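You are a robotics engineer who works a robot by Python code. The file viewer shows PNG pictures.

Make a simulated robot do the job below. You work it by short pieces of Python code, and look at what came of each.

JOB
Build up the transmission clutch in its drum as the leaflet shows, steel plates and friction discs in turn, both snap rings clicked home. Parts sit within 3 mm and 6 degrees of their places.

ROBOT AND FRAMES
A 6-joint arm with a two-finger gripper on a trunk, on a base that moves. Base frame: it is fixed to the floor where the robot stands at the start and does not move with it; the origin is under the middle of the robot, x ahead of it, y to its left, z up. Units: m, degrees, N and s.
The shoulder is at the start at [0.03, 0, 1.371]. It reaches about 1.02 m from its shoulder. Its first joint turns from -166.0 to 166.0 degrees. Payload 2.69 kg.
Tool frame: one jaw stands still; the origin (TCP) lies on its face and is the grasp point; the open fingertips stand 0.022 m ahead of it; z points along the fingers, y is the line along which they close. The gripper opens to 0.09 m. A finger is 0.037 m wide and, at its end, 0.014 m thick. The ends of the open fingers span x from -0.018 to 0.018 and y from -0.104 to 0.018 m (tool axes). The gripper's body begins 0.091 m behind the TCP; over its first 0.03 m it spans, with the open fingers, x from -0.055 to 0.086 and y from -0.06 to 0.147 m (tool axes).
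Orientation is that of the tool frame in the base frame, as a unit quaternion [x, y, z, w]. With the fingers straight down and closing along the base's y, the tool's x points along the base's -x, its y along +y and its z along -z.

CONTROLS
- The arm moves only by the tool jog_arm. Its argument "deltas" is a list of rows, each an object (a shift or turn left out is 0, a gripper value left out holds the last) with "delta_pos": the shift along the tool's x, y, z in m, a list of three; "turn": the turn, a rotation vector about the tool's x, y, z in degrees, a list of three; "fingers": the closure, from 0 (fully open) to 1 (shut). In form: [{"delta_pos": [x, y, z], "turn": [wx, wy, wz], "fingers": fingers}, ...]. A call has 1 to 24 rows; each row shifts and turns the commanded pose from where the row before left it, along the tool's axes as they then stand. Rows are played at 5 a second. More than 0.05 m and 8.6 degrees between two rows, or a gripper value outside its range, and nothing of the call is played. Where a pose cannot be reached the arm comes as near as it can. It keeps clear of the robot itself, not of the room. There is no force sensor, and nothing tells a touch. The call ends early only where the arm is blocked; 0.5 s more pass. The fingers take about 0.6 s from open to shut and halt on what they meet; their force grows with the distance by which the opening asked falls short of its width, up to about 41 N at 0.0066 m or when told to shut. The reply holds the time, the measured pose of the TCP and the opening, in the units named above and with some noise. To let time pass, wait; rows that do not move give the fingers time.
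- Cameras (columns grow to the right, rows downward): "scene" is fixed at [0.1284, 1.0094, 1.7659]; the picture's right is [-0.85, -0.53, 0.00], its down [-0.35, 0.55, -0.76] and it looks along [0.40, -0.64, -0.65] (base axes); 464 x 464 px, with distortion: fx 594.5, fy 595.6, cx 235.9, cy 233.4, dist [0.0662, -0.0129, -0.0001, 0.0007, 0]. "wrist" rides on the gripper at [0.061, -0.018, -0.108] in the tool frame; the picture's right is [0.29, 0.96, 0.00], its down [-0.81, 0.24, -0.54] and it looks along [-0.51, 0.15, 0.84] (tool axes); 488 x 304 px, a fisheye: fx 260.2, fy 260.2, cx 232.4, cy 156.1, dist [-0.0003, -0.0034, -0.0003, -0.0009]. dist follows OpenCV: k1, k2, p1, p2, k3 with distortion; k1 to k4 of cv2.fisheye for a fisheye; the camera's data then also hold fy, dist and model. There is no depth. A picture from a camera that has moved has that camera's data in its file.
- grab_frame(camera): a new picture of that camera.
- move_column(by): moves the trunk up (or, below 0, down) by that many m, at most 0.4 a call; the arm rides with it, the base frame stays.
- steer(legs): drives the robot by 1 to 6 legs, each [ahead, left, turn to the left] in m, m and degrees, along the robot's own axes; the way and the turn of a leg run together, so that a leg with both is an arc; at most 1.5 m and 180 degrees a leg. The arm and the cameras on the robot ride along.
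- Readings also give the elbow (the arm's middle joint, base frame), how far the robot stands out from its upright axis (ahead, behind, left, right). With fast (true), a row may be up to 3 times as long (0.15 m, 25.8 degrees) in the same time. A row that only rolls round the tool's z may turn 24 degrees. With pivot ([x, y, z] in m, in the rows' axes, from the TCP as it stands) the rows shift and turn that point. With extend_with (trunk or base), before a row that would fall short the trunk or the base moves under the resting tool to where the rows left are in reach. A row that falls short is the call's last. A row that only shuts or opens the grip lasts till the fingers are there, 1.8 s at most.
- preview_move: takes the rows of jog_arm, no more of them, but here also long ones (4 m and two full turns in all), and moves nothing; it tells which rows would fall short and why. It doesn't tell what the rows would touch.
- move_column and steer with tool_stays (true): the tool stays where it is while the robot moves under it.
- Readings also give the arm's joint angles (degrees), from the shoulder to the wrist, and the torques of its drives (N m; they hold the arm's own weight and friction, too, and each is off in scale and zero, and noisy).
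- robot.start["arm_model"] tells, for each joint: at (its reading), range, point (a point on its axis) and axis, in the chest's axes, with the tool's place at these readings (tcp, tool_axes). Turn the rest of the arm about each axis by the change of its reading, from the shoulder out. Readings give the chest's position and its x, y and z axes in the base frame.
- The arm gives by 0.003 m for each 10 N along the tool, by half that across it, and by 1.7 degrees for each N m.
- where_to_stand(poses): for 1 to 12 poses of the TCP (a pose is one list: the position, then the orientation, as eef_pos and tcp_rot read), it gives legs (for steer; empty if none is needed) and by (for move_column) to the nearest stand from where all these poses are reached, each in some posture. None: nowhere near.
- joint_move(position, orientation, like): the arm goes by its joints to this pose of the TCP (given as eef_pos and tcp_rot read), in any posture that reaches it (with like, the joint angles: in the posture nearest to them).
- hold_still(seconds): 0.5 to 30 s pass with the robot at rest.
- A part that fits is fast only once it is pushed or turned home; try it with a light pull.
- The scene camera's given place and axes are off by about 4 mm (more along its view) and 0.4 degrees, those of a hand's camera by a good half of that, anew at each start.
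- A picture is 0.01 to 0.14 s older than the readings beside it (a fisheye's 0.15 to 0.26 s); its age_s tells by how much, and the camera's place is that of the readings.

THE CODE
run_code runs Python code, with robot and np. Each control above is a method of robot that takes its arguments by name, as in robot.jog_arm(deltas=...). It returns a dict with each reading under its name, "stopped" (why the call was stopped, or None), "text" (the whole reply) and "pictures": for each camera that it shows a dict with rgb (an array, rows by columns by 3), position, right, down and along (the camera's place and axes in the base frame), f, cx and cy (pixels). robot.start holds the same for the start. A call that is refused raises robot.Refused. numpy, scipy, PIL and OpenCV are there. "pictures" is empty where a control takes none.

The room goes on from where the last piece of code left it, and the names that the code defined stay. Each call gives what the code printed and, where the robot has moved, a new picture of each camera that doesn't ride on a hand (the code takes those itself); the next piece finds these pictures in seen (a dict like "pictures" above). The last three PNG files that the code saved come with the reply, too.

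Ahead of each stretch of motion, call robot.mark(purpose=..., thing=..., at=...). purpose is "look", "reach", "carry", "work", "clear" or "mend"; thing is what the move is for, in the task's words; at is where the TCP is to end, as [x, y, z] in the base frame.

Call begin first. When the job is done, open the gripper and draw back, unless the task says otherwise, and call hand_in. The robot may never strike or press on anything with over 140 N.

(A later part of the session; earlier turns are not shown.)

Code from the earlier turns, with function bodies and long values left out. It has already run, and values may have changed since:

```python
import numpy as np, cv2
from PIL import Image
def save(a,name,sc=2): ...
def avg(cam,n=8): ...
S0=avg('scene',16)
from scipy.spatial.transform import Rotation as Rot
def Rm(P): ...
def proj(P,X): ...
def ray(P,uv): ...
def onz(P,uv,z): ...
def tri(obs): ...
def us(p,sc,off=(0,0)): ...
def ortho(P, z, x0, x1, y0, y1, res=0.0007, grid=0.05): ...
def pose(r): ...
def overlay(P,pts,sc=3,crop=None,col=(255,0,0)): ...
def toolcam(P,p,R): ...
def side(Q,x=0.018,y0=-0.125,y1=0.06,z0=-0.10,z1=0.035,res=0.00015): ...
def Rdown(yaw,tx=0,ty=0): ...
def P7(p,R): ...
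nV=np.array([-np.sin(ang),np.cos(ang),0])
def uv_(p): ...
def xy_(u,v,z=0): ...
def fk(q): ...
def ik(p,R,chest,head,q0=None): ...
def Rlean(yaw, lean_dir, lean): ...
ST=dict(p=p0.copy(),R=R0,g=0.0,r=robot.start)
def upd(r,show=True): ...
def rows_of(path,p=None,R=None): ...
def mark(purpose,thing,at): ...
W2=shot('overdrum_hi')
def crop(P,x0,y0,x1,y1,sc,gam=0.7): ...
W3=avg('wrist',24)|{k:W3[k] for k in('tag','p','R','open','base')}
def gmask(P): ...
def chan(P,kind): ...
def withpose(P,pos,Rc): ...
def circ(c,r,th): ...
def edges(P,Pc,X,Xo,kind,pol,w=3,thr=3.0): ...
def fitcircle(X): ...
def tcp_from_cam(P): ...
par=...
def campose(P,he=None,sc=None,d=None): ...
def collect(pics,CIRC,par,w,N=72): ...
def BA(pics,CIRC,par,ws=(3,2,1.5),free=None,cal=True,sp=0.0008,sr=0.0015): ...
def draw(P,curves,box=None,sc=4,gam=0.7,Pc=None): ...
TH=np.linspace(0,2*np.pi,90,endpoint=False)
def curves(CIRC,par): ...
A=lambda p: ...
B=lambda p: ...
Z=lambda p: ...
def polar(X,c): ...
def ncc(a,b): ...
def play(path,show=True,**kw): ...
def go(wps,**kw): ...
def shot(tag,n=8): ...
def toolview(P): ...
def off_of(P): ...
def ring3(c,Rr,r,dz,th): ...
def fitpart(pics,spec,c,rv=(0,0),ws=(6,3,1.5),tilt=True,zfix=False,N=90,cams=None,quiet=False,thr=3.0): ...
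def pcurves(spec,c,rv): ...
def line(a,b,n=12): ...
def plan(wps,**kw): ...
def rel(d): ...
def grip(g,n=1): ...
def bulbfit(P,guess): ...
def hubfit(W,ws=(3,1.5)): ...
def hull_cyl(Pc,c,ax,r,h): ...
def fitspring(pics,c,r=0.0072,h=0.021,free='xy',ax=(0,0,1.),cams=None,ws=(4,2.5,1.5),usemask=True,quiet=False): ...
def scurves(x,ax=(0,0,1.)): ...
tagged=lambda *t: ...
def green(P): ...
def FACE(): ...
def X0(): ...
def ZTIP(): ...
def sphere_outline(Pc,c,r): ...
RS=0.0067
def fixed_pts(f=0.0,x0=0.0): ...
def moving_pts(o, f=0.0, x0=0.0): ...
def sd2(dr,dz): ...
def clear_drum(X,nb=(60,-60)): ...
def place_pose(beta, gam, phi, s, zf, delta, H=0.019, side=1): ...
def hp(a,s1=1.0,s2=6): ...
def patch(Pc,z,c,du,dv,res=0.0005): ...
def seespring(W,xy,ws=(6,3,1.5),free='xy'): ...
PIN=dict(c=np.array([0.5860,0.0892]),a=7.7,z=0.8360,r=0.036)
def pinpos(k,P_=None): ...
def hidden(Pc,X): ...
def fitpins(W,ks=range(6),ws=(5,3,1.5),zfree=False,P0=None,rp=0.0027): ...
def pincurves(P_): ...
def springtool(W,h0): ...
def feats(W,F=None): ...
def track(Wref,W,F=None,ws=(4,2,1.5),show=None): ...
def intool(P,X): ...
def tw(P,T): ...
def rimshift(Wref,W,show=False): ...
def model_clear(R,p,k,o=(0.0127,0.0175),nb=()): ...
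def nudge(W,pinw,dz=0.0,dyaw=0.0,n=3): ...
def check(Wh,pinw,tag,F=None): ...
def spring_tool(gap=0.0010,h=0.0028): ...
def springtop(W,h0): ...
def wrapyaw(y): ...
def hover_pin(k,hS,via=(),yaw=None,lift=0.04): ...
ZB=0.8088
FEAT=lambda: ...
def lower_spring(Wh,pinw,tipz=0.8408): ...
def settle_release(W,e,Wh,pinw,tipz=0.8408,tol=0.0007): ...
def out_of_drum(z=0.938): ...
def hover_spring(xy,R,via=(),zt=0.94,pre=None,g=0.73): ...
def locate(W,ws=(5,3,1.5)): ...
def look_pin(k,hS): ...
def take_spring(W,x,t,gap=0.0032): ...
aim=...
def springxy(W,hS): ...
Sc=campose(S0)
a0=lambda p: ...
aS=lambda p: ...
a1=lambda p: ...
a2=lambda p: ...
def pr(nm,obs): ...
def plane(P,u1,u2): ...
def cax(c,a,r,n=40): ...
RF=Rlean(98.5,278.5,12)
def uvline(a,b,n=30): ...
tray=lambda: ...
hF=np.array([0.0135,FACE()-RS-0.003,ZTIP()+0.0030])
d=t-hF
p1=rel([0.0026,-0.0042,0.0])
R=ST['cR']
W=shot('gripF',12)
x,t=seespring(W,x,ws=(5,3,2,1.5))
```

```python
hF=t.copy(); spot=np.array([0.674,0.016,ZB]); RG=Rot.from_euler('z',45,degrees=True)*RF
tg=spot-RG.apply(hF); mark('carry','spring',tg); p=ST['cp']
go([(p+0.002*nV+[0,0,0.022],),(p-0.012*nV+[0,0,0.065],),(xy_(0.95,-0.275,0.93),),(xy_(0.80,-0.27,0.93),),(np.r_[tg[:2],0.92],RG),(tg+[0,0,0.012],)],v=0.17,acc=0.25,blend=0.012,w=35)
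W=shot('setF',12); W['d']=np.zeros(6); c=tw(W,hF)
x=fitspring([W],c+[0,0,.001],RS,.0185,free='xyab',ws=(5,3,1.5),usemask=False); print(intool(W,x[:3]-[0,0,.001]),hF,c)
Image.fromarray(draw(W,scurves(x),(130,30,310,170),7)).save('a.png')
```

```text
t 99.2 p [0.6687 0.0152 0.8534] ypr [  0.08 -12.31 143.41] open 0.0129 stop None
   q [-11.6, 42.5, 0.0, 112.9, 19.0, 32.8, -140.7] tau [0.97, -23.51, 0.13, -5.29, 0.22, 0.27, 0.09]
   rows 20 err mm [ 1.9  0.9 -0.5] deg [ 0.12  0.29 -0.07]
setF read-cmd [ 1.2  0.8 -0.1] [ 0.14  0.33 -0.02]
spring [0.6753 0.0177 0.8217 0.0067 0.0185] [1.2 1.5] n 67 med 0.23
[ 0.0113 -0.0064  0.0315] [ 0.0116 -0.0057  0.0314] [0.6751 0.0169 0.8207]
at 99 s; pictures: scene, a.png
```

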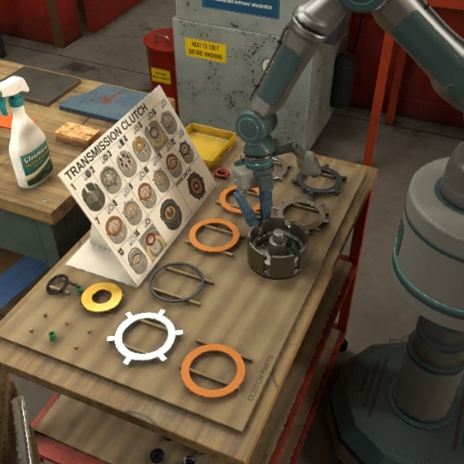

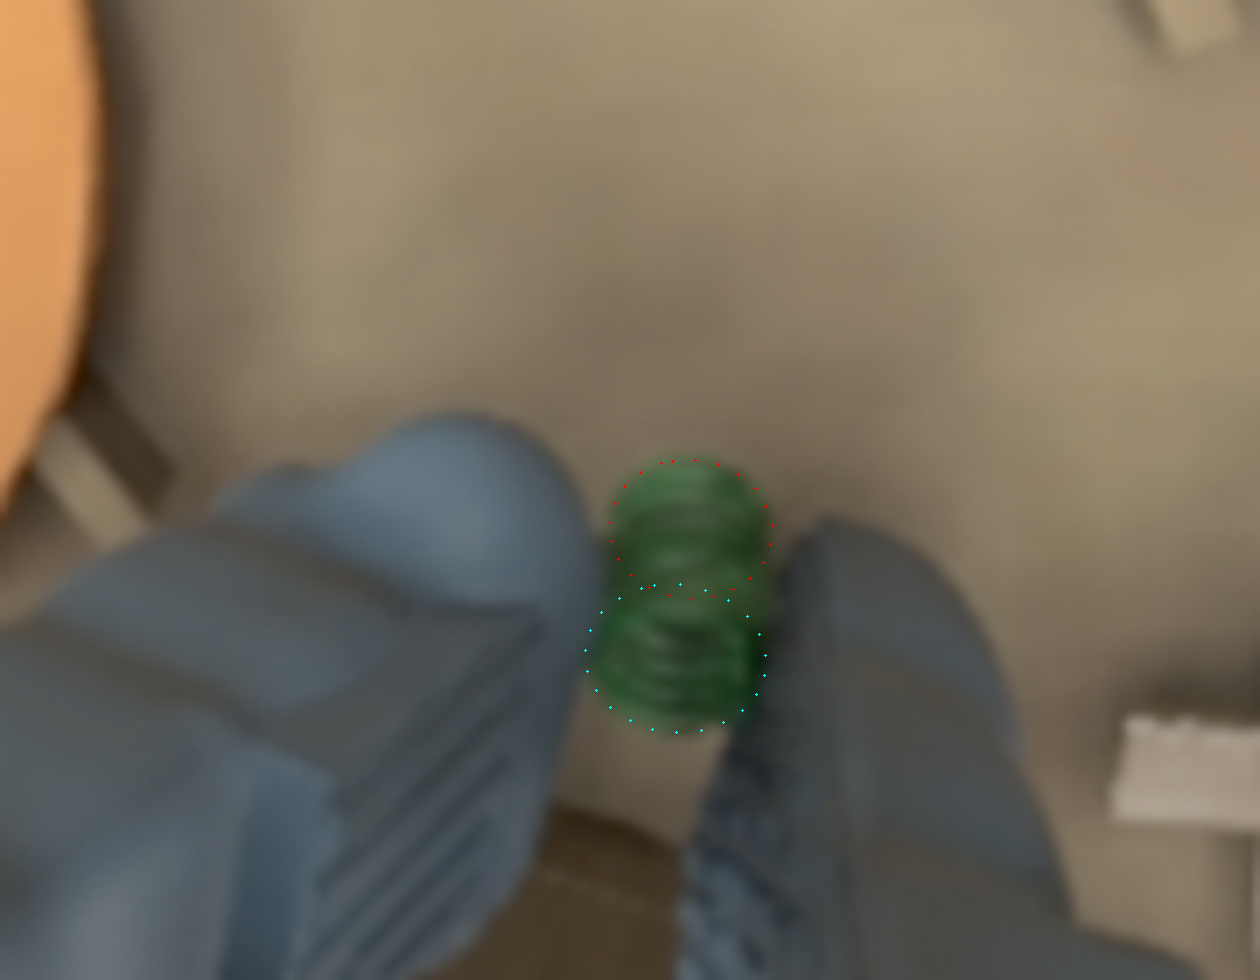

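```python
hF=np.array([0.0113,-0.0062,0.0315]); p=ST['cp']; R=ST['cR']; p1=p+[0,0,-0.0122]; foot=p1+R.apply(hF)
path=plan([(p1,)],p=p,R=R,v=0.03,acc=0.15)+[(p1,R,0.895),(p1,R,0.73),(p1,R,0.73),(p1,R,0.73)]
play(path)
R2=Rdown(150); mark('reach','spring',foot-R2.apply(spring_tool()))
path=[]
for f in(0.08,0.3,0.6,0.85,1.0,1.0):
    Rf=Rot.from_rotvec((R2*R.inv()).as_rotvec()*f)*R; h=hF+(spring_tool(gap=0.003)-hF)*f; h[1]=FACE()-RS-0.0032; h[2]+=0.001*np.sin(np.pi*f)
    path.append((foot-Rf.apply(h),Rf,0.73))
play(path)
W=shot('atS'); x,t=seespring(W,foot,ws=(6,3,1.5)); Image.fromarray(draw(W,scurves(x),(150,70,280,190),6)).save('a.png')
```

```text
t 101.1 p [0.6678 0.0153 0.8407] ypr [  0.08 -12.31 143.41] open 0.0247 stop None
   q [-11.5, 44.1, 0.0, 112.6, 19.6, 31.7, -141.4] tau [0.32, -24.2, 0.1, -5.26, 0.21, 0.4, 0.02]
   rows 8 err mm [ 1.  1. -1.] deg [ 0.12  0.29 -0.07]
t 102.5 p [0.6689 0.0088 0.8368] ypr [ -0.33  -0.09 149.87] open 0.0247 stop None
   q [-15.8, 42.0, 0.0, 117.9, 0.6, 19.8, -126.9] tau [0.06, -23.71, -0.18, -5.05, 0.07, -0.08, -0.02]
   rows 6 err mm [-0.4  0.1 -2. ] deg [ 0.33 -0.09 -0.13]
atS read-cmd [-0.3 -0.3 -1.7] [ 0.25 -0.07 -0.06]
spring [0.6759 0.0168 0.8098 0.0067 0.0185] [0. 0.] n 68 med 0.34
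   foot in tool [ 0.0019 -0.0106  0.0284]
at 103 s; pictures: scene, a.png
```

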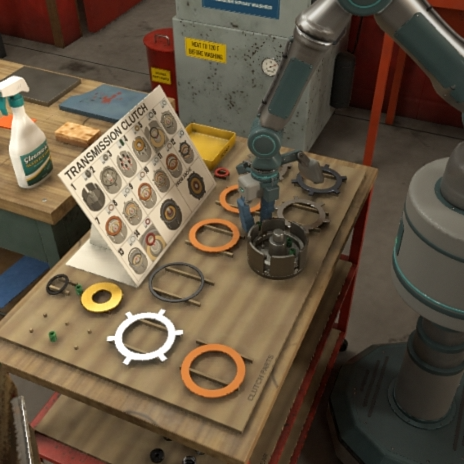

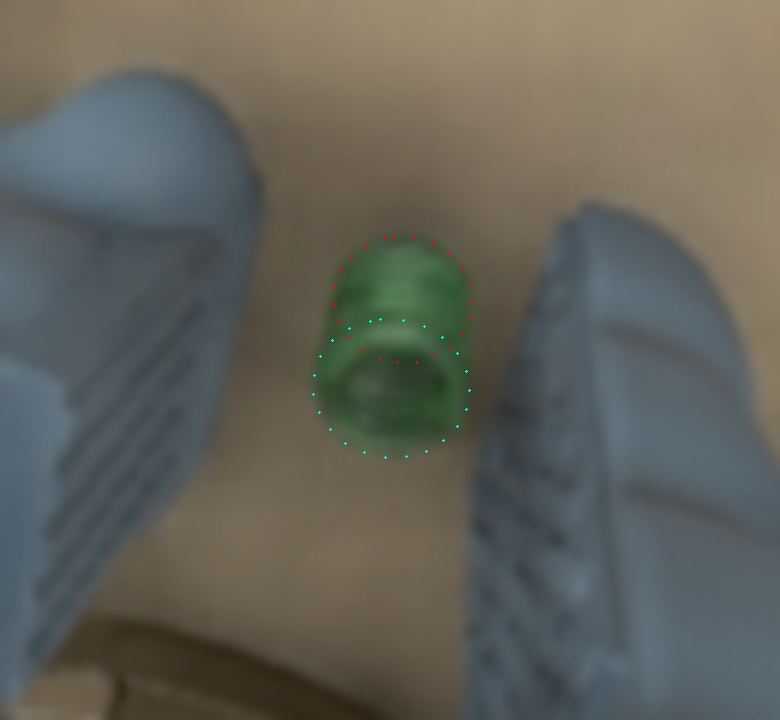

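```python
p1=rel([0.0010,-0.0042,-0.0015]); R=ST['cR']
play([((ST['cp']+p1)/2,R,0.73),(p1,R,0.73),(p1,R,0.73)]+[(p1,R,0.895)]*4)
W=shot('gripS'); x,t=seespring(W,x,ws=(3,1.5)); Image.fromarray(draw(W,scurves(x),(150,70,280,190),5)).save('a.png')
def nudge(W,pinw,dz=0.0,dyaw=0.0,n=3):
    e=pinw-tw(W,aim); f=ST['cp']+[e[0],e[1],0]; R=ST['cR']; g=ST['g']
    return play([(f,R,g)]*2+([(f+[0,0,dz],R,g)]*2 if dz else [(f,R,g)]))
if 0.0118<ST['r']['opening']<0.0138:
    hS=t; p=ST['cp']; Wh,pinw,aim=hover_pin(0,hS,via=[(np.r_[p[:2]+[-0.008,0.012],0.938],)],lift=0.05)
```

```text
t 104.4 p [0.6744 0.0128 0.8404] ypr [  0.03  -0.11 149.98] open 0.013 stop None
   q [-16.0, 42.1, 0.0, 116.9, 0.3, 20.8, -126.4] tau [0.43, -23.15, 0.49, -4.95, 0.23, 0.06, 0.0]
   rows 7 err mm [2.2 0.9 0.1] deg [ 0.03  0.11 -0.02]
gripS read-cmd [ 1.1 -0.3 -0.9] [0.06 0.13 0.04]
spring [0.6771 0.0173 0.8098 0.0067 0.0185] [0. 0.] n 56 med 0.43
   foot in tool [ 0.0005 -0.0069  0.0306]
t 107.1 p [0.6231 0.0849 0.9106] ypr [  -0.22    0.24 -175.3 ] open 0.013 stop None
   q [-26.9, 32.5, 0.0, 119.3, 0.1, 27.8, -150.0] tau [0.22, -21.0, -0.4, -6.63, 0.16, -0.07, 0.14]
   rows 11 err mm [ 2.1 -0.6 -0. ] deg [ 0.24 -0.22  0.  ]
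hovPin read-cmd [ 1.8 -0.4 -0.5] [ 0.16 -0.14 -0.03]
locate d [-0.8  0.1 -1. ] n [28, 54, 72] med 0.5
pins [0.5859 0.0878 7.6998 0.8354] rp 0.0024 used [0] n 16 med 0.09
fit [0.6212 0.0913 0.8975] tilt deg [ 0. -0.] n 59 med 0.33 inl 40
pin [0.6216 0.0927 0.8354] vs [0.6209 0.0924 0.8354] in tool [ 0.     -0.0073  0.0738] spring [-0.0003 -0.007   0.0306]
at 107 s; pictures: scene, a.png, b.png
```

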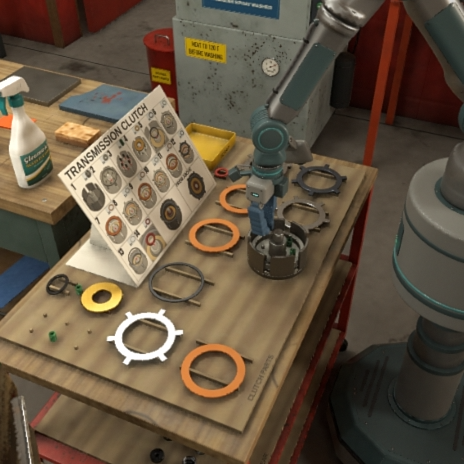

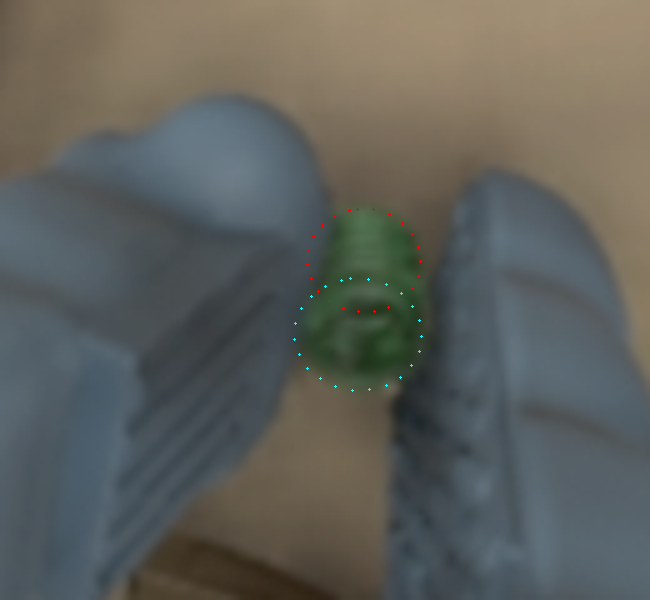

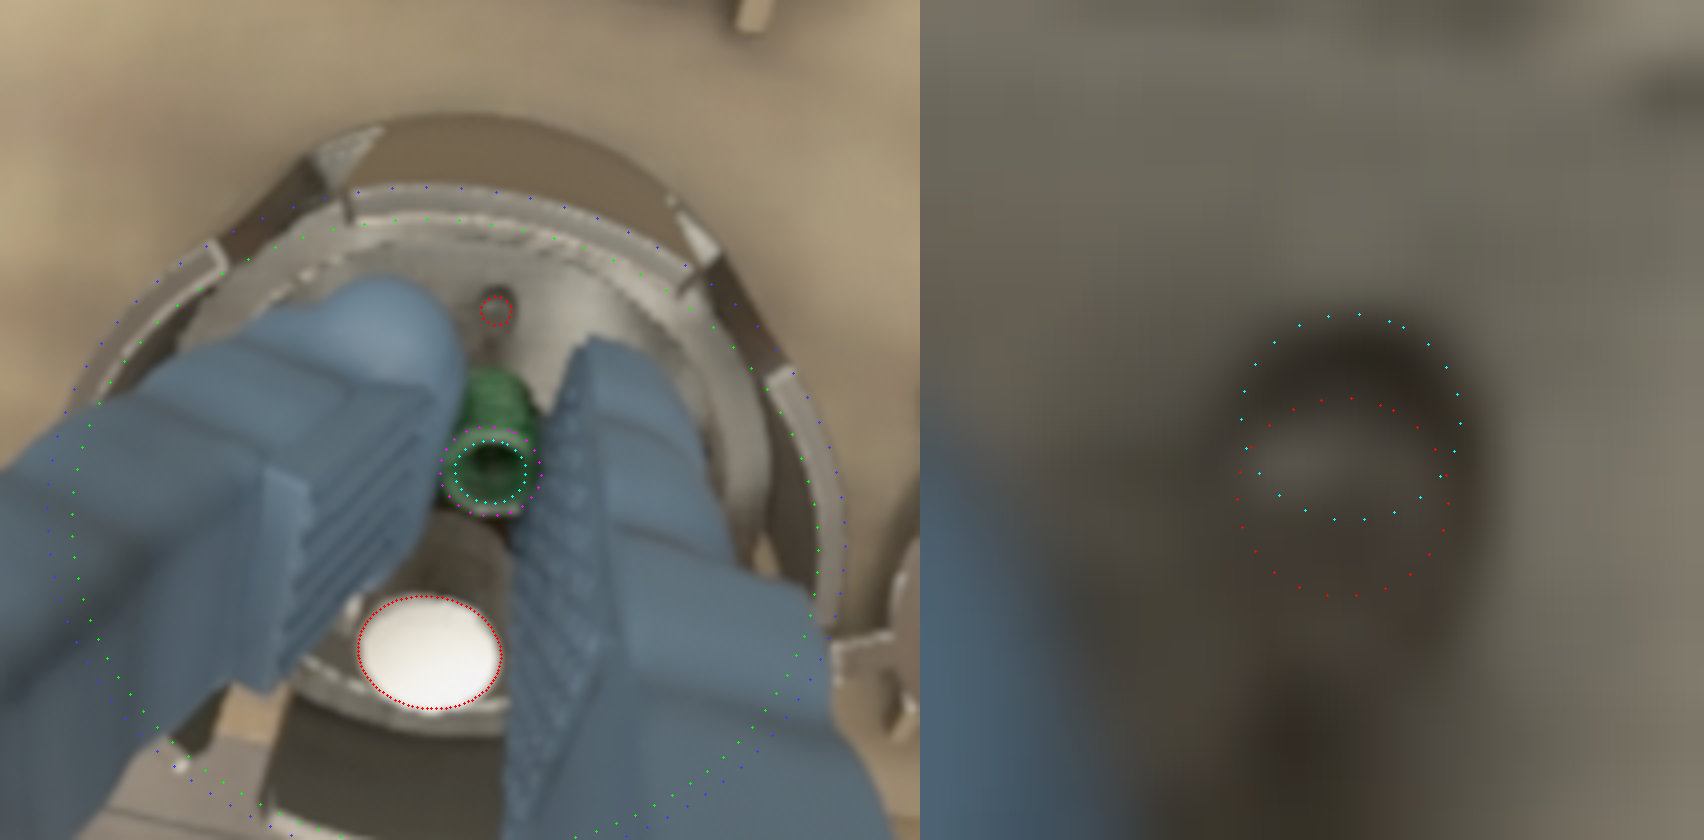

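```python
pinw=pinw+Wh['Re'].apply([-0.0007,-0.0001,0]); s2=springxy(Wh,hS); print(s2,aim); aim[0]=(aim[0]+s2[0])/2; aim[1]=-0.0066
W,e=lower_spring(Wh,pinw,0.8445)
W=settle_release(W,e,Wh,pinw,tipz=0.8425,tol=0.0007)
```

```text
spring [0.6217 0.0922 0.8795 0.0067 0.0185] [0. 0.] n 51 med 0.32
[ 0.0002 -0.007   0.0306] [-0.0003 -0.007   0.0306]
t 108.7 p [0.6217 0.0879 0.8737] ypr [  -0.11    0.23 -175.3 ] open 0.013 stop None
   q [-27.1, 37.3, 0.0, 118.9, 0.1, 23.4, -149.8] tau [0.64, -21.24, 0.08, -6.46, 0.15, -0.09, -0.02]
   rows 6 err mm [1.3 1.5 0.2] deg [ 0.12 -0.22  0.  ]
atPin read-cmd [ 1.6  1.3 -0.9] [ 0.11 -0.14 -0.  ]
track d [ 0.1 -0.   0.1] [ 0. -0. -0.] sd [0.1 0.1 0.1] n [64, 28, 42, 83, 47] med 0.2
pin-foot [-0.73 -1.62 -6.58] tool [-0.87  1.56  6.58] tip z 0.8451
t 109.8 p [0.622  0.0879 0.8696] ypr [  -0.11    0.23 -175.3 ] open 0.013 stop None
   q [-27.0, 37.5, 0.0, 119.3, 0.1, 22.9, -149.9] tau [0.0, -22.0, -0.01, -6.34, 0.03, -0.11, 0.08]
   rows 4 err mm [ 2.3  3.1 -1.2] deg [ 0.12 -0.22  0.  ]
atPin read-cmd [ 1.9  1.5 -1.1] [ 0.08 -0.15 -0.03]
track d [-1.  -1.1  0.1] [-0.    0.02 -0.  ] sd [0.1 0.1 0.1] n [70, 38, 47, 86, 52] med 0.21
pin-foot [ 0.79  0.93 -3.75] tool [ 0.85 -0.86  3.75] tip z 0.8423
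t 110.5 p [0.6218 0.0866 0.871 ] ypr [  -0.11    0.23 -175.3 ] open 0.013 stop None
   q [-27.1, 37.4, 0.0, 119.2, 0.2, 23.0, -149.8] tau [-0.11, -21.59, 0.06, -5.87, 0.2, -0.11, 0.14]
   rows 3 err mm [1.3 0.9 0.2] deg [ 0.12 -0.22  0.  ]
atPin read-cmd [ 0.8  0.7 -0.5] [ 0.15 -0.12 -0.02]
track d [-0.8 -0.2 -0.7] [ 0.   -0.01 -0.  ] sd [0.1 0.1 0.1] n [67, 34, 47, 82, 49] med 0.21
pin-foot [ 0.89 -0.21 -3.67] tool [0.86 0.29 3.67] tip z 0.8422
t 111.5 p [0.623  0.087  0.8712] ypr [  -0.11    0.12 -175.3 ] open 0.013 stop None
   q [-27.0, 37.6, 0.0, 118.9, 0.2, 23.4, -149.9] tau [0.44, -21.49, -0.06, -5.75, -0.03, -0.2, -0.02]
   rows 3 err mm [1.7 1.5 0.4] deg [ 0.12 -0.11  0.  ]
atPin read-cmd [ 1.3  0.6 -0.3] [ 0.07 -0.06 -0.09]
track d [-0.9  0.2 -0.6] [-0.    0.04 -0.  ] sd [0.1 0.1 0.1] n [66, 29, 46, 82, 51] med 0.22
pin-foot [-0.33 -0.13 -3.86] tool [-0.34  0.1   3.86] tip z 0.8424
t 112.3 p [0.6228 0.0872 0.871 ] ypr [  -0.     -0.11 -175.41] open 0.0156 stop None
   q [-27.0, 37.6, 0.0, 118.8, 0.1, 23.5, -149.9] tau [1.8, -21.62, 0.33, -6.26, -0.04, -0.21, -0.07]
   rows 3 err mm [1.5 1.7 0.2] deg [-0.    0.11 -0.11]
rel read-cmd [ 1.2  0.8 -0.5] [-0.03  0.09 -0.13]
track d [-0.9  0.1 -0.7] [-0.01  0.   -0.  ] sd [0.1 0.1 0.1] n [65, 26, 38, 80, 52] med 0.21
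at 112 s; pictures: scene, a.png
```

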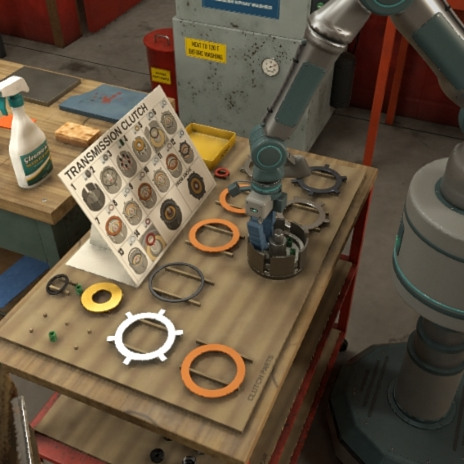

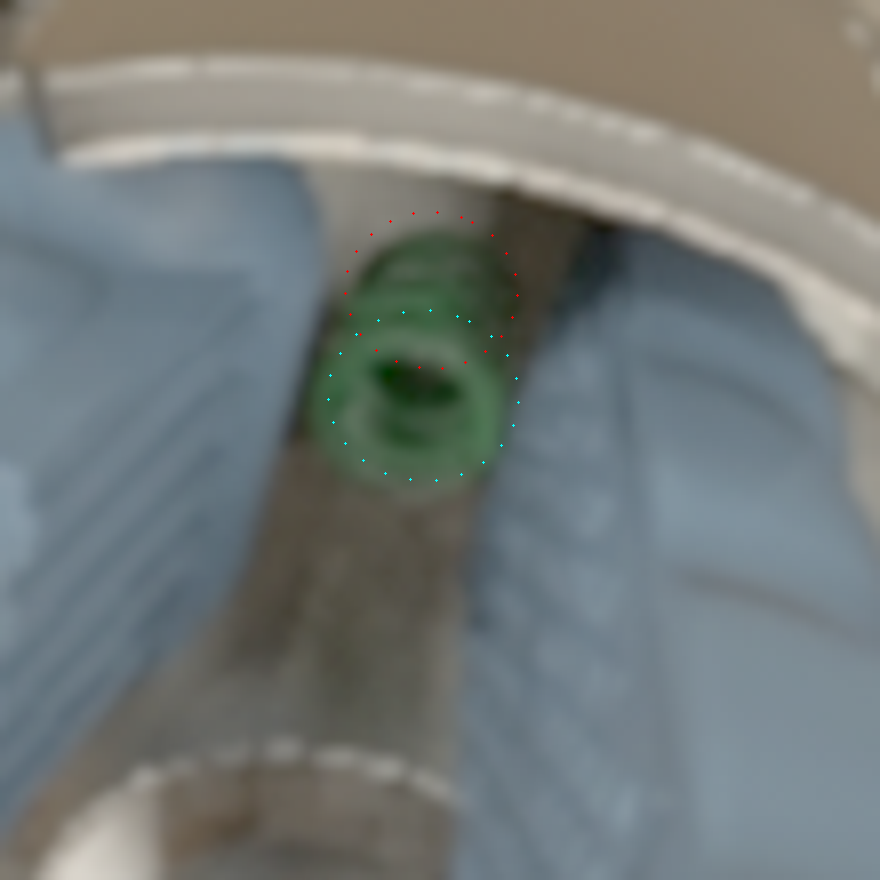

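```python
def nudge(W,pinw,dz=0.0,dyaw=0.0,n=3,gain=0.7):
    e=(pinw-tw(W,aim))*gain; f=ST['cp']+[e[0],e[1],0]; R=ST['cR']; g=ST['g']
    return play([(f,R,g)]*2+([(f+[0,0,dz*gain],R,g)]*2 if dz else [(f,R,g)]))
p=ST['cp']; mark('clear','spring',[p[0]-0.01,p[1]-0.03,0.96])
go(out_of_drum()+[([p[0]-0.02,p[1]-0.02,0.96],Rdown(170),0.45)],v=0.12,acc=0.3,blend=0.01)
W=shot('four',12); locate(W); ZF=PIN['z']-0.0067
for k in(3,4,5,0):
    try: x=fitspring([W],np.r_[pinpos(k)[:2],ZF+.001],RS,.0185,ws=(3,1.5)); print(k,(x[:2]-pinpos(k)[:2])*1000)
    except Exception as ex: print(k,'hidden')
cs=[np.concatenate([circ(np.r_[pinpos(k)[:2],ZF+.0195],RS,TH[::5]) for k in range(6)])]
Image.fromarray(draw(W,cs,(70,0,310,200),6,.6)).save('a.png')
Image.fromarray(np.hstack([ortho(Sc,0.818,0.75,1.02,0.33,0.60,0.0004,0.025),ortho(campose(W2),0.818,0.75,1.02,0.33,0.60,0.0004,0.025)])).save('b.png')
xD=fitspring([S0,W2,W3],[0.857,0.541,ZB+.001],RS,.0185,ws=(4,2,1.5)); xE=fitspring([S0],[*onz(Sc,us((235,638),4,(20,130)),0.819)[0][:2],ZB+.001],RS,.0185,ws=(3,2,1.5)); print(uv_(xD),uv_(xE))
```

```text
t 114.2 p [0.6045 0.0672 0.9589] ypr [  0.23   0.02 169.56] open 0.0496 stop None
   q [-26.4, 24.5, 0.0, 123.0, -0.3, 32.5, -135.3] tau [-0.12, -19.04, -1.02, -7.27, 0.09, 0.01, 0.04]
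   rows 7 err mm [ 3.2  1.7 -1.1] deg [-0.23  0.02 -0.44]
four read-cmd [ 2.7  1.2 -1.4] [-0.27  0.07 -0.31]
locate d [-1.6 -0.8  0.3] n [37, 50, 79] med 0.29
spring [0.5473 0.0824 0.8297 0.0067 0.0185] [0. 0.] n 23 med 0.35
3 [-2.2552 -0.371 ]
spring [0.5706 0.0528 0.8297 0.0067 0.0185] [0. 0.] n 9 med 0.15
4 [-0.9416 -1.4648]
spring [0.6064 0.0588 0.8297 0.0067 0.0185] [0. 0.] n 37 med 0.18
5 [-0.7762 -0.2689]
spring [0.6201 0.0926 0.8297 0.0067 0.0185] [0. 0.] n 37 med 0.31
0 [-0.7485  0.1595]
spring [0.8557 0.5354 0.8098 0.0067 0.0185] [0. 0.] n 56 med 0.24
spring [0.9018 0.4116 0.8098 0.0067 0.0185] [0. 0.] n 19 med 0.14
[0.9254 0.403 ] [0.9527 0.2738]
at 114 s; pictures: scene, a.png, b.png
```

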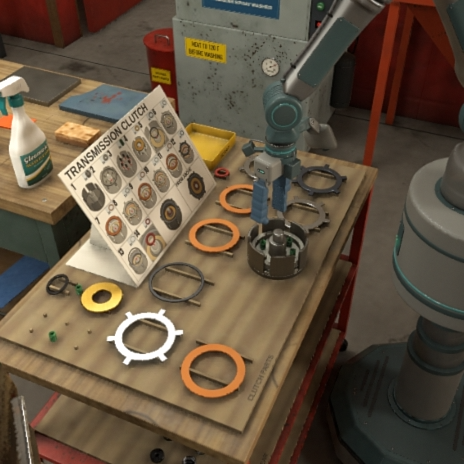

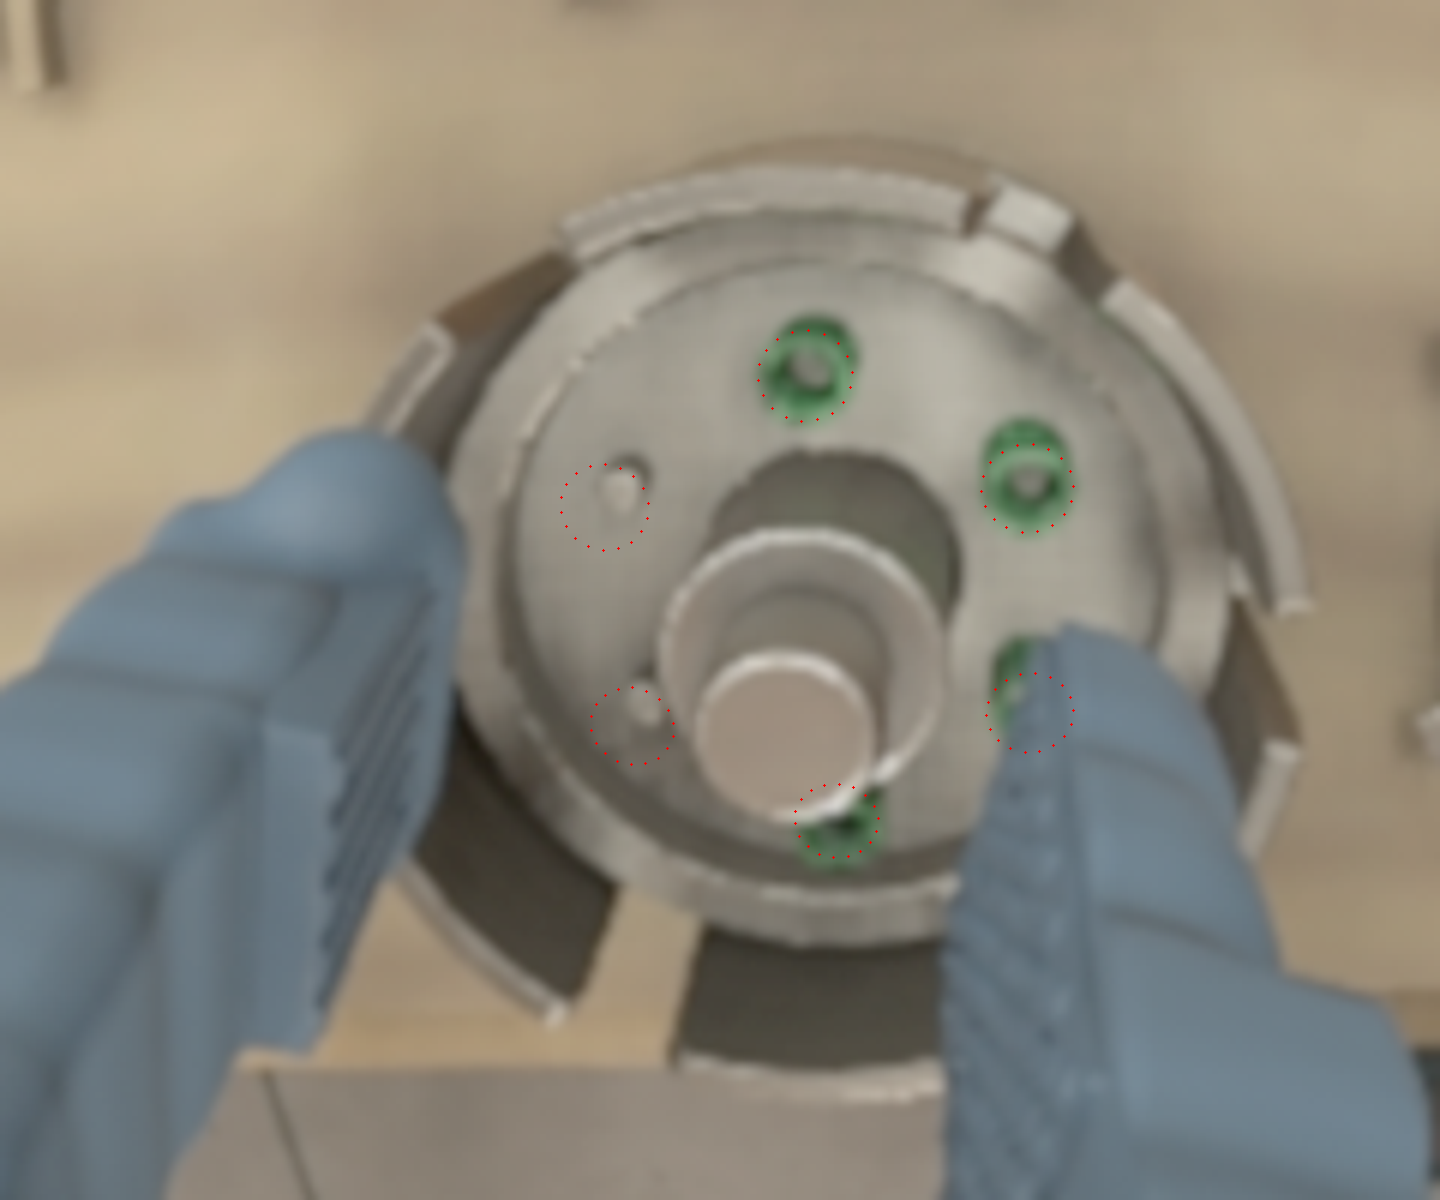

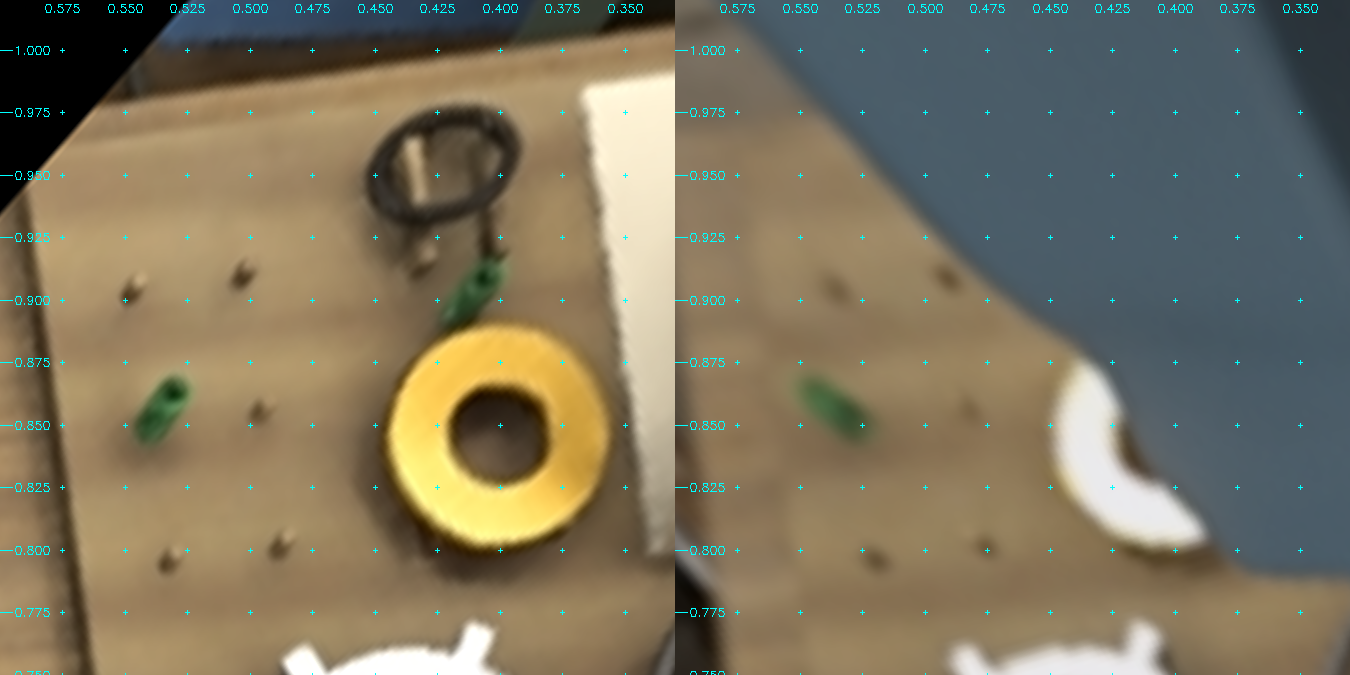

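```python
def resync():
    W=shot('sync',3); ST['cp']=W['pe'].copy(); ST['cR']=Rot.concatenate([W['Re']]).mean(); return W
print(robot.where_to_stand(poses=[P7([0.84,0.40,0.84],Rdown(8)),P7([0.856,0.54,0.85],Rlean(8,188,6))])['text'])
mark('reach','spring',[0.856,0.54,0.84])
upd(robot.steer(legs=[[0,0.47,0]])); print(ST['r']['robot x, y, heading'],ST['r']['chest position'],uv_(ST['r']['chest position']))
Ws=resync(); Image.fromarray(crop(Ws,0,0,488,304,3)).save('a.png')
```

```text
legs: [[0.0, 0.375, 0.0]]
by: 0.0
t 117.1 p [0.5411 0.5328 0.9593] ypr [  0.11   0.01 169.45] open 0.0496 stop None
   q [-26.3, 24.5, 0.0, 123.1, -0.2, 32.6, -135.5] tau [-0.15, -18.67, -0.2, -6.93, 0.13, 0.01, -0.04]
[0.1463, 0.2852, 7.3] [0.1465, 0.2851, 1.1401] [0.187  0.2603]
sync read-cmd [-60.4 466.4  -0.8] [-0.22  0.06 -0.47]
at 117 s; pictures: scene, a.png
```

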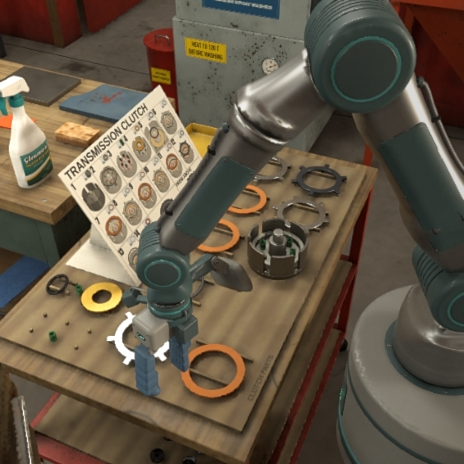

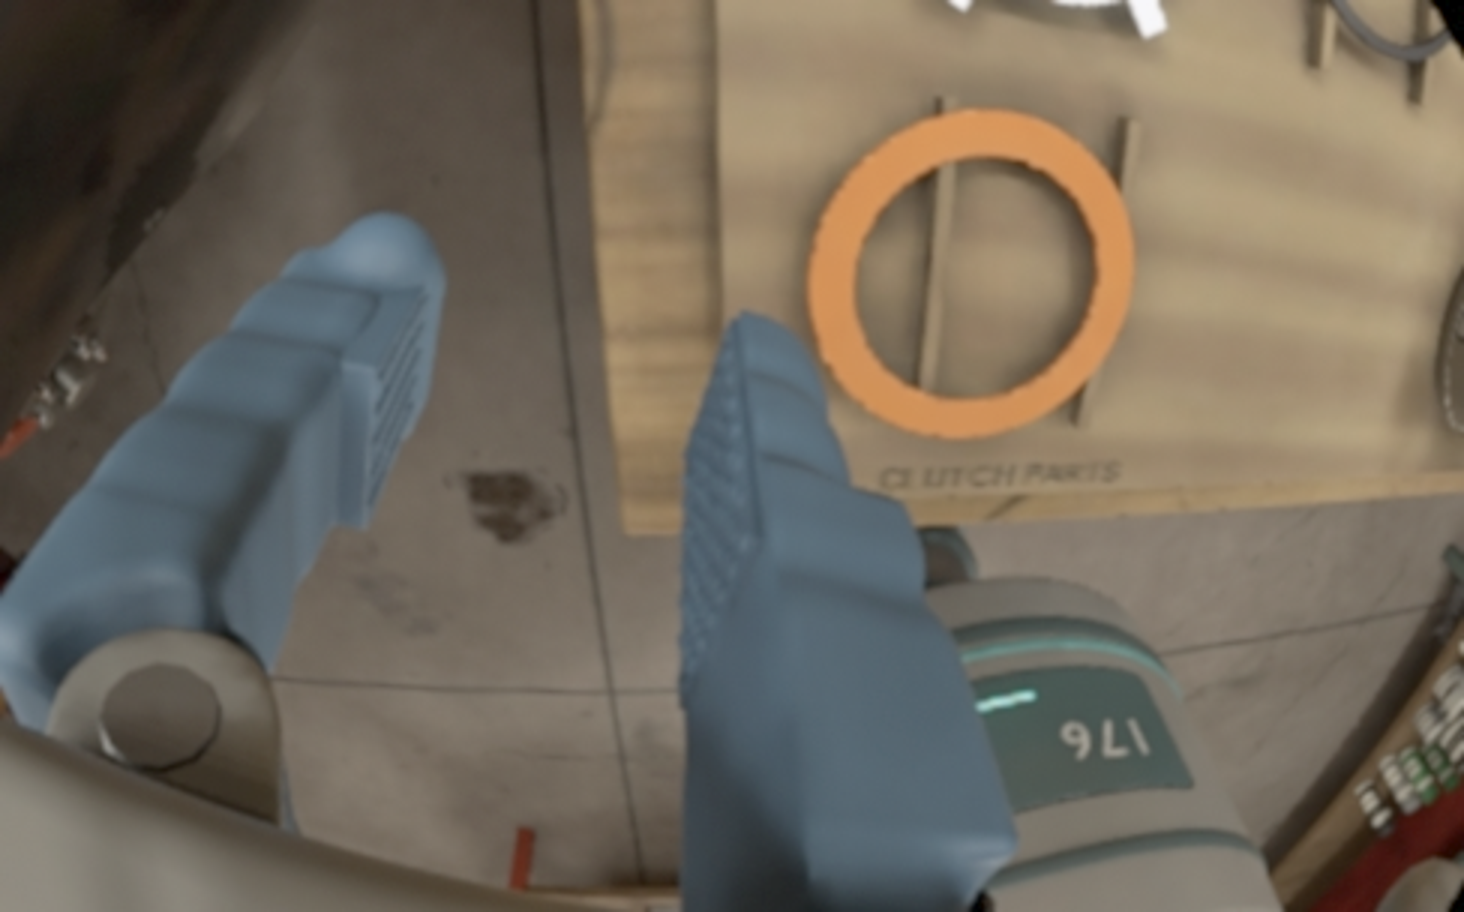

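```python
FRIC=[(.0618,0,'or',-1,None),(.0454,0,'or',1,None)]
Ws['d']=np.zeros(6); c,_=fitpart([Ws],FRIC,[par['f1x'],par['f1y'],par['zf']],tilt=False); print((c-[par['f1x'],par['f1y'],par['zf']])*1000)
go([(xy_(0.915,0.345,0.945),Rdown(96),0.3)],v=0.2,acc=0.4,w=40)
Wv=shot('corner',16); Wv['d']=np.zeros(6); Image.fromarray(crop(Wv,0,0,488,304,3)).save('a.png'); Image.fromarray(crop(Wv,120,0,360,130,6)).save('b.png')
```

```text
fit [0.5362 0.4325 0.8202] tilt deg [-0. -0.] n 177 med 0.18 inl 175
[ 1.6301 -2.2406  0.4818]
t 119.9 p [0.8529 0.478  0.9431] ypr [ 0.26  0.23 96.08] open 0.0628 stop None
   q [-8.0, 55.6, 0.0, 64.4, -0.2, 60.1, -80.4] tau [0.93, -31.94, -0.07, -9.89, 0.13, 0.06, -0.03]
   rows 12 err mm [-1.1  1.5 -1.9] deg [-0.26  0.23  0.08]
corner read-cmd [-1.   1.  -1.7] [-0.21  0.25  0.16]
at 120 s; pictures: scene, a.png, b.png
```

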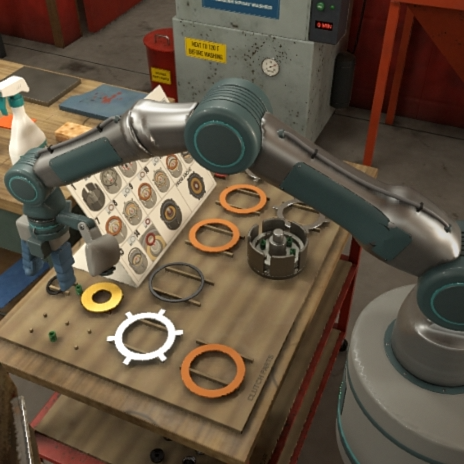

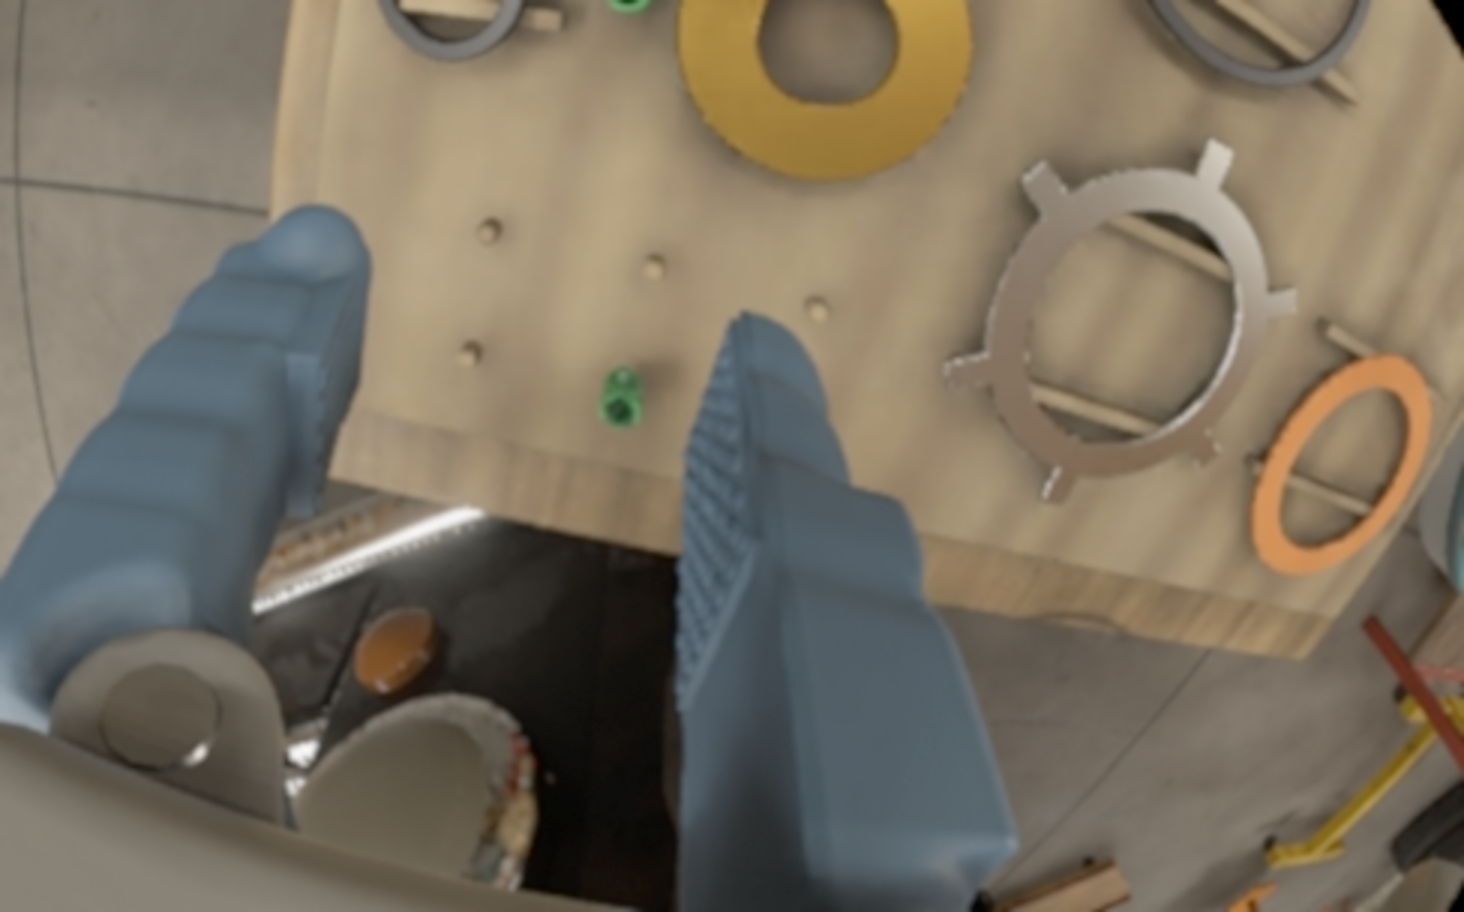

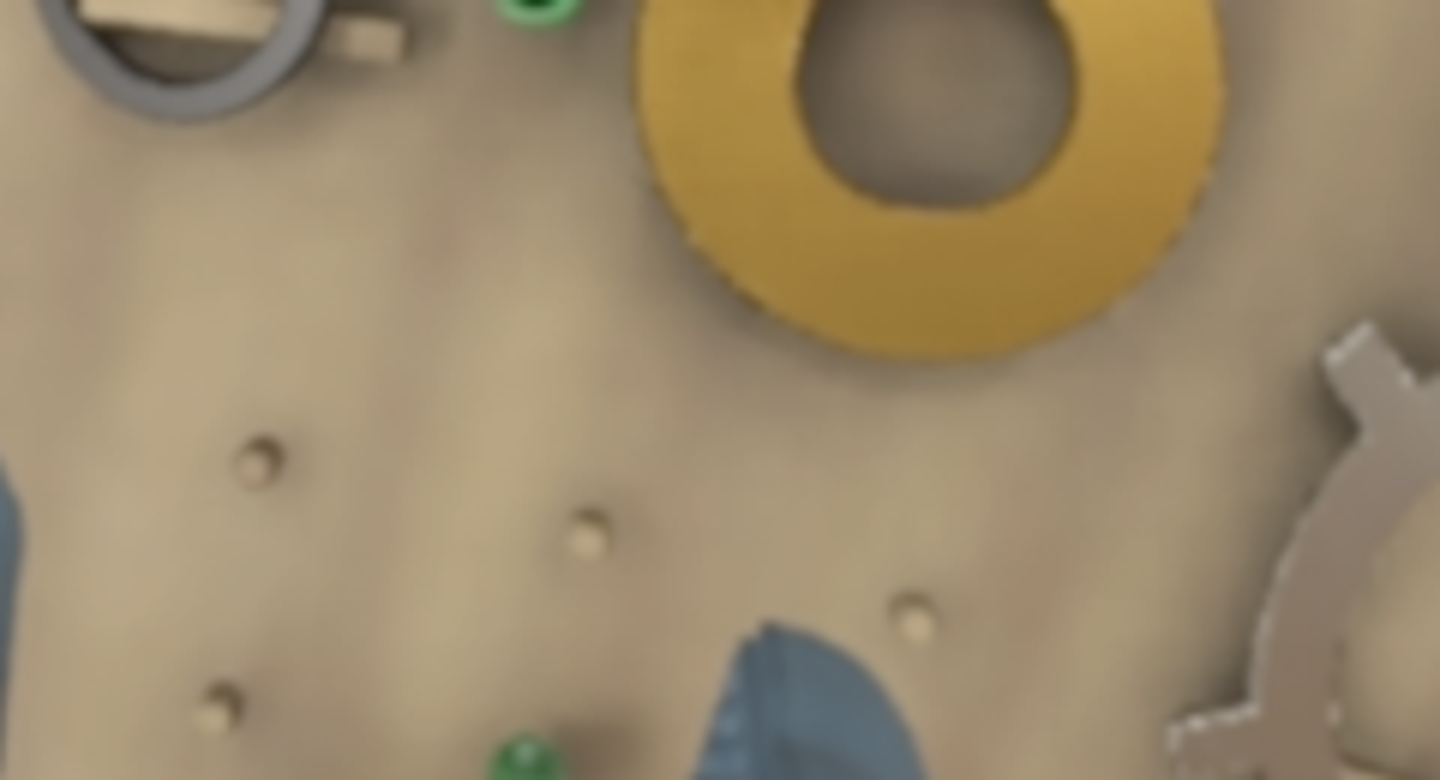

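```python
par.update(rx=0.842,ry=0.405,rz=0.824,rro=0.043,rri=0.0205,wx=0.698,wy=0.438,wz=0.8197,wro=.0618,wri=.0454)
CR=[('f1x','f1y','zf','rfo','or',-1,None),('f1x','f1y','zf','rfi','or',1,None),('rx','ry','rz','rro','ye',-1,None),('rx','ry','rz','rri','ye',1,None)]
BA([S0,Wv],CR,par,ws=(5,3,1.5),free=['rx','ry','rz','rro','rri'],cal=False,sp=0.002)
Image.fromarray(np.hstack([draw(Wv,curves(CR[2:],par),(210,0,340,90),6),draw(S0,curves(CR[2:],par),(40,268,130,313),12)])).save('b.png')
x,t=seespring(Wv,xD,ws=(6,3,1.5)); xD2=x[:2]-Wv['d'][:2]
R=Rdown(75); tg=np.r_[xD2,ZB]-R.apply(spring_tool(gap=.003))
go([(tg+[0,0,0.05],R,0.73),(tg+[0,0,0.030],)],v=0.15,acc=0.35,blend=0.012)
W=shot('hovS'); x,t=seespring(W,xD2,ws=(8,4,2,1.5)); Image.fromarray(draw(W,scurves(x),None,3)).save('a.png')
```

```text
rx=0.8437(0.4) ry=0.4025(0.4) rz=0.8207(0.6) rro=0.0433(0.2) rri=0.0206(0.2)
he [ 3.2341 -1.4401 -1.1378] [-0.0995  0.0218  0.0702] sd [0.01 0.01 0.01] sc [ 2.0973 -2.3415 -1.0951] [-0.0654  0.0595 -0.4148]
scene 288 med 0.11 [-0. -0. -0.] [ 0. -0. -0.]
corner 232 med 0.2 [ 0.3 -0.5  1.5] [0.   0.01 0.05]
spring [0.8562 0.5364 0.8098 0.0067 0.0185] [0. 0.] n 37 med 0.16
   foot in tool [-0.0592 -0.0101  0.1358]
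t 121.7 p [0.847  0.5401 0.8674] ypr [-0.11  0.23 75.21] open 0.0237 stop None
   q [-13.1, 63.7, 0.0, 60.2, -0.4, 56.0, -54.1] tau [0.86, -32.73, -0.6, -9.58, 0.21, -0.06, 0.07]
   rows 6 err mm [-0.2  0.7 -1.7] deg [-0.25 -0.05  0.21]
hovS read-cmd [-0.8  0.5 -2.5] [-0.3  -0.01  0.18]
spring [0.8555 0.5346 0.8098 0.0067 0.0185] [0. 0.] n 55 med 0.23
   foot in tool [ 0.0025 -0.0101  0.0578]
at 122 s; pictures: scene, b.png, a.png
```

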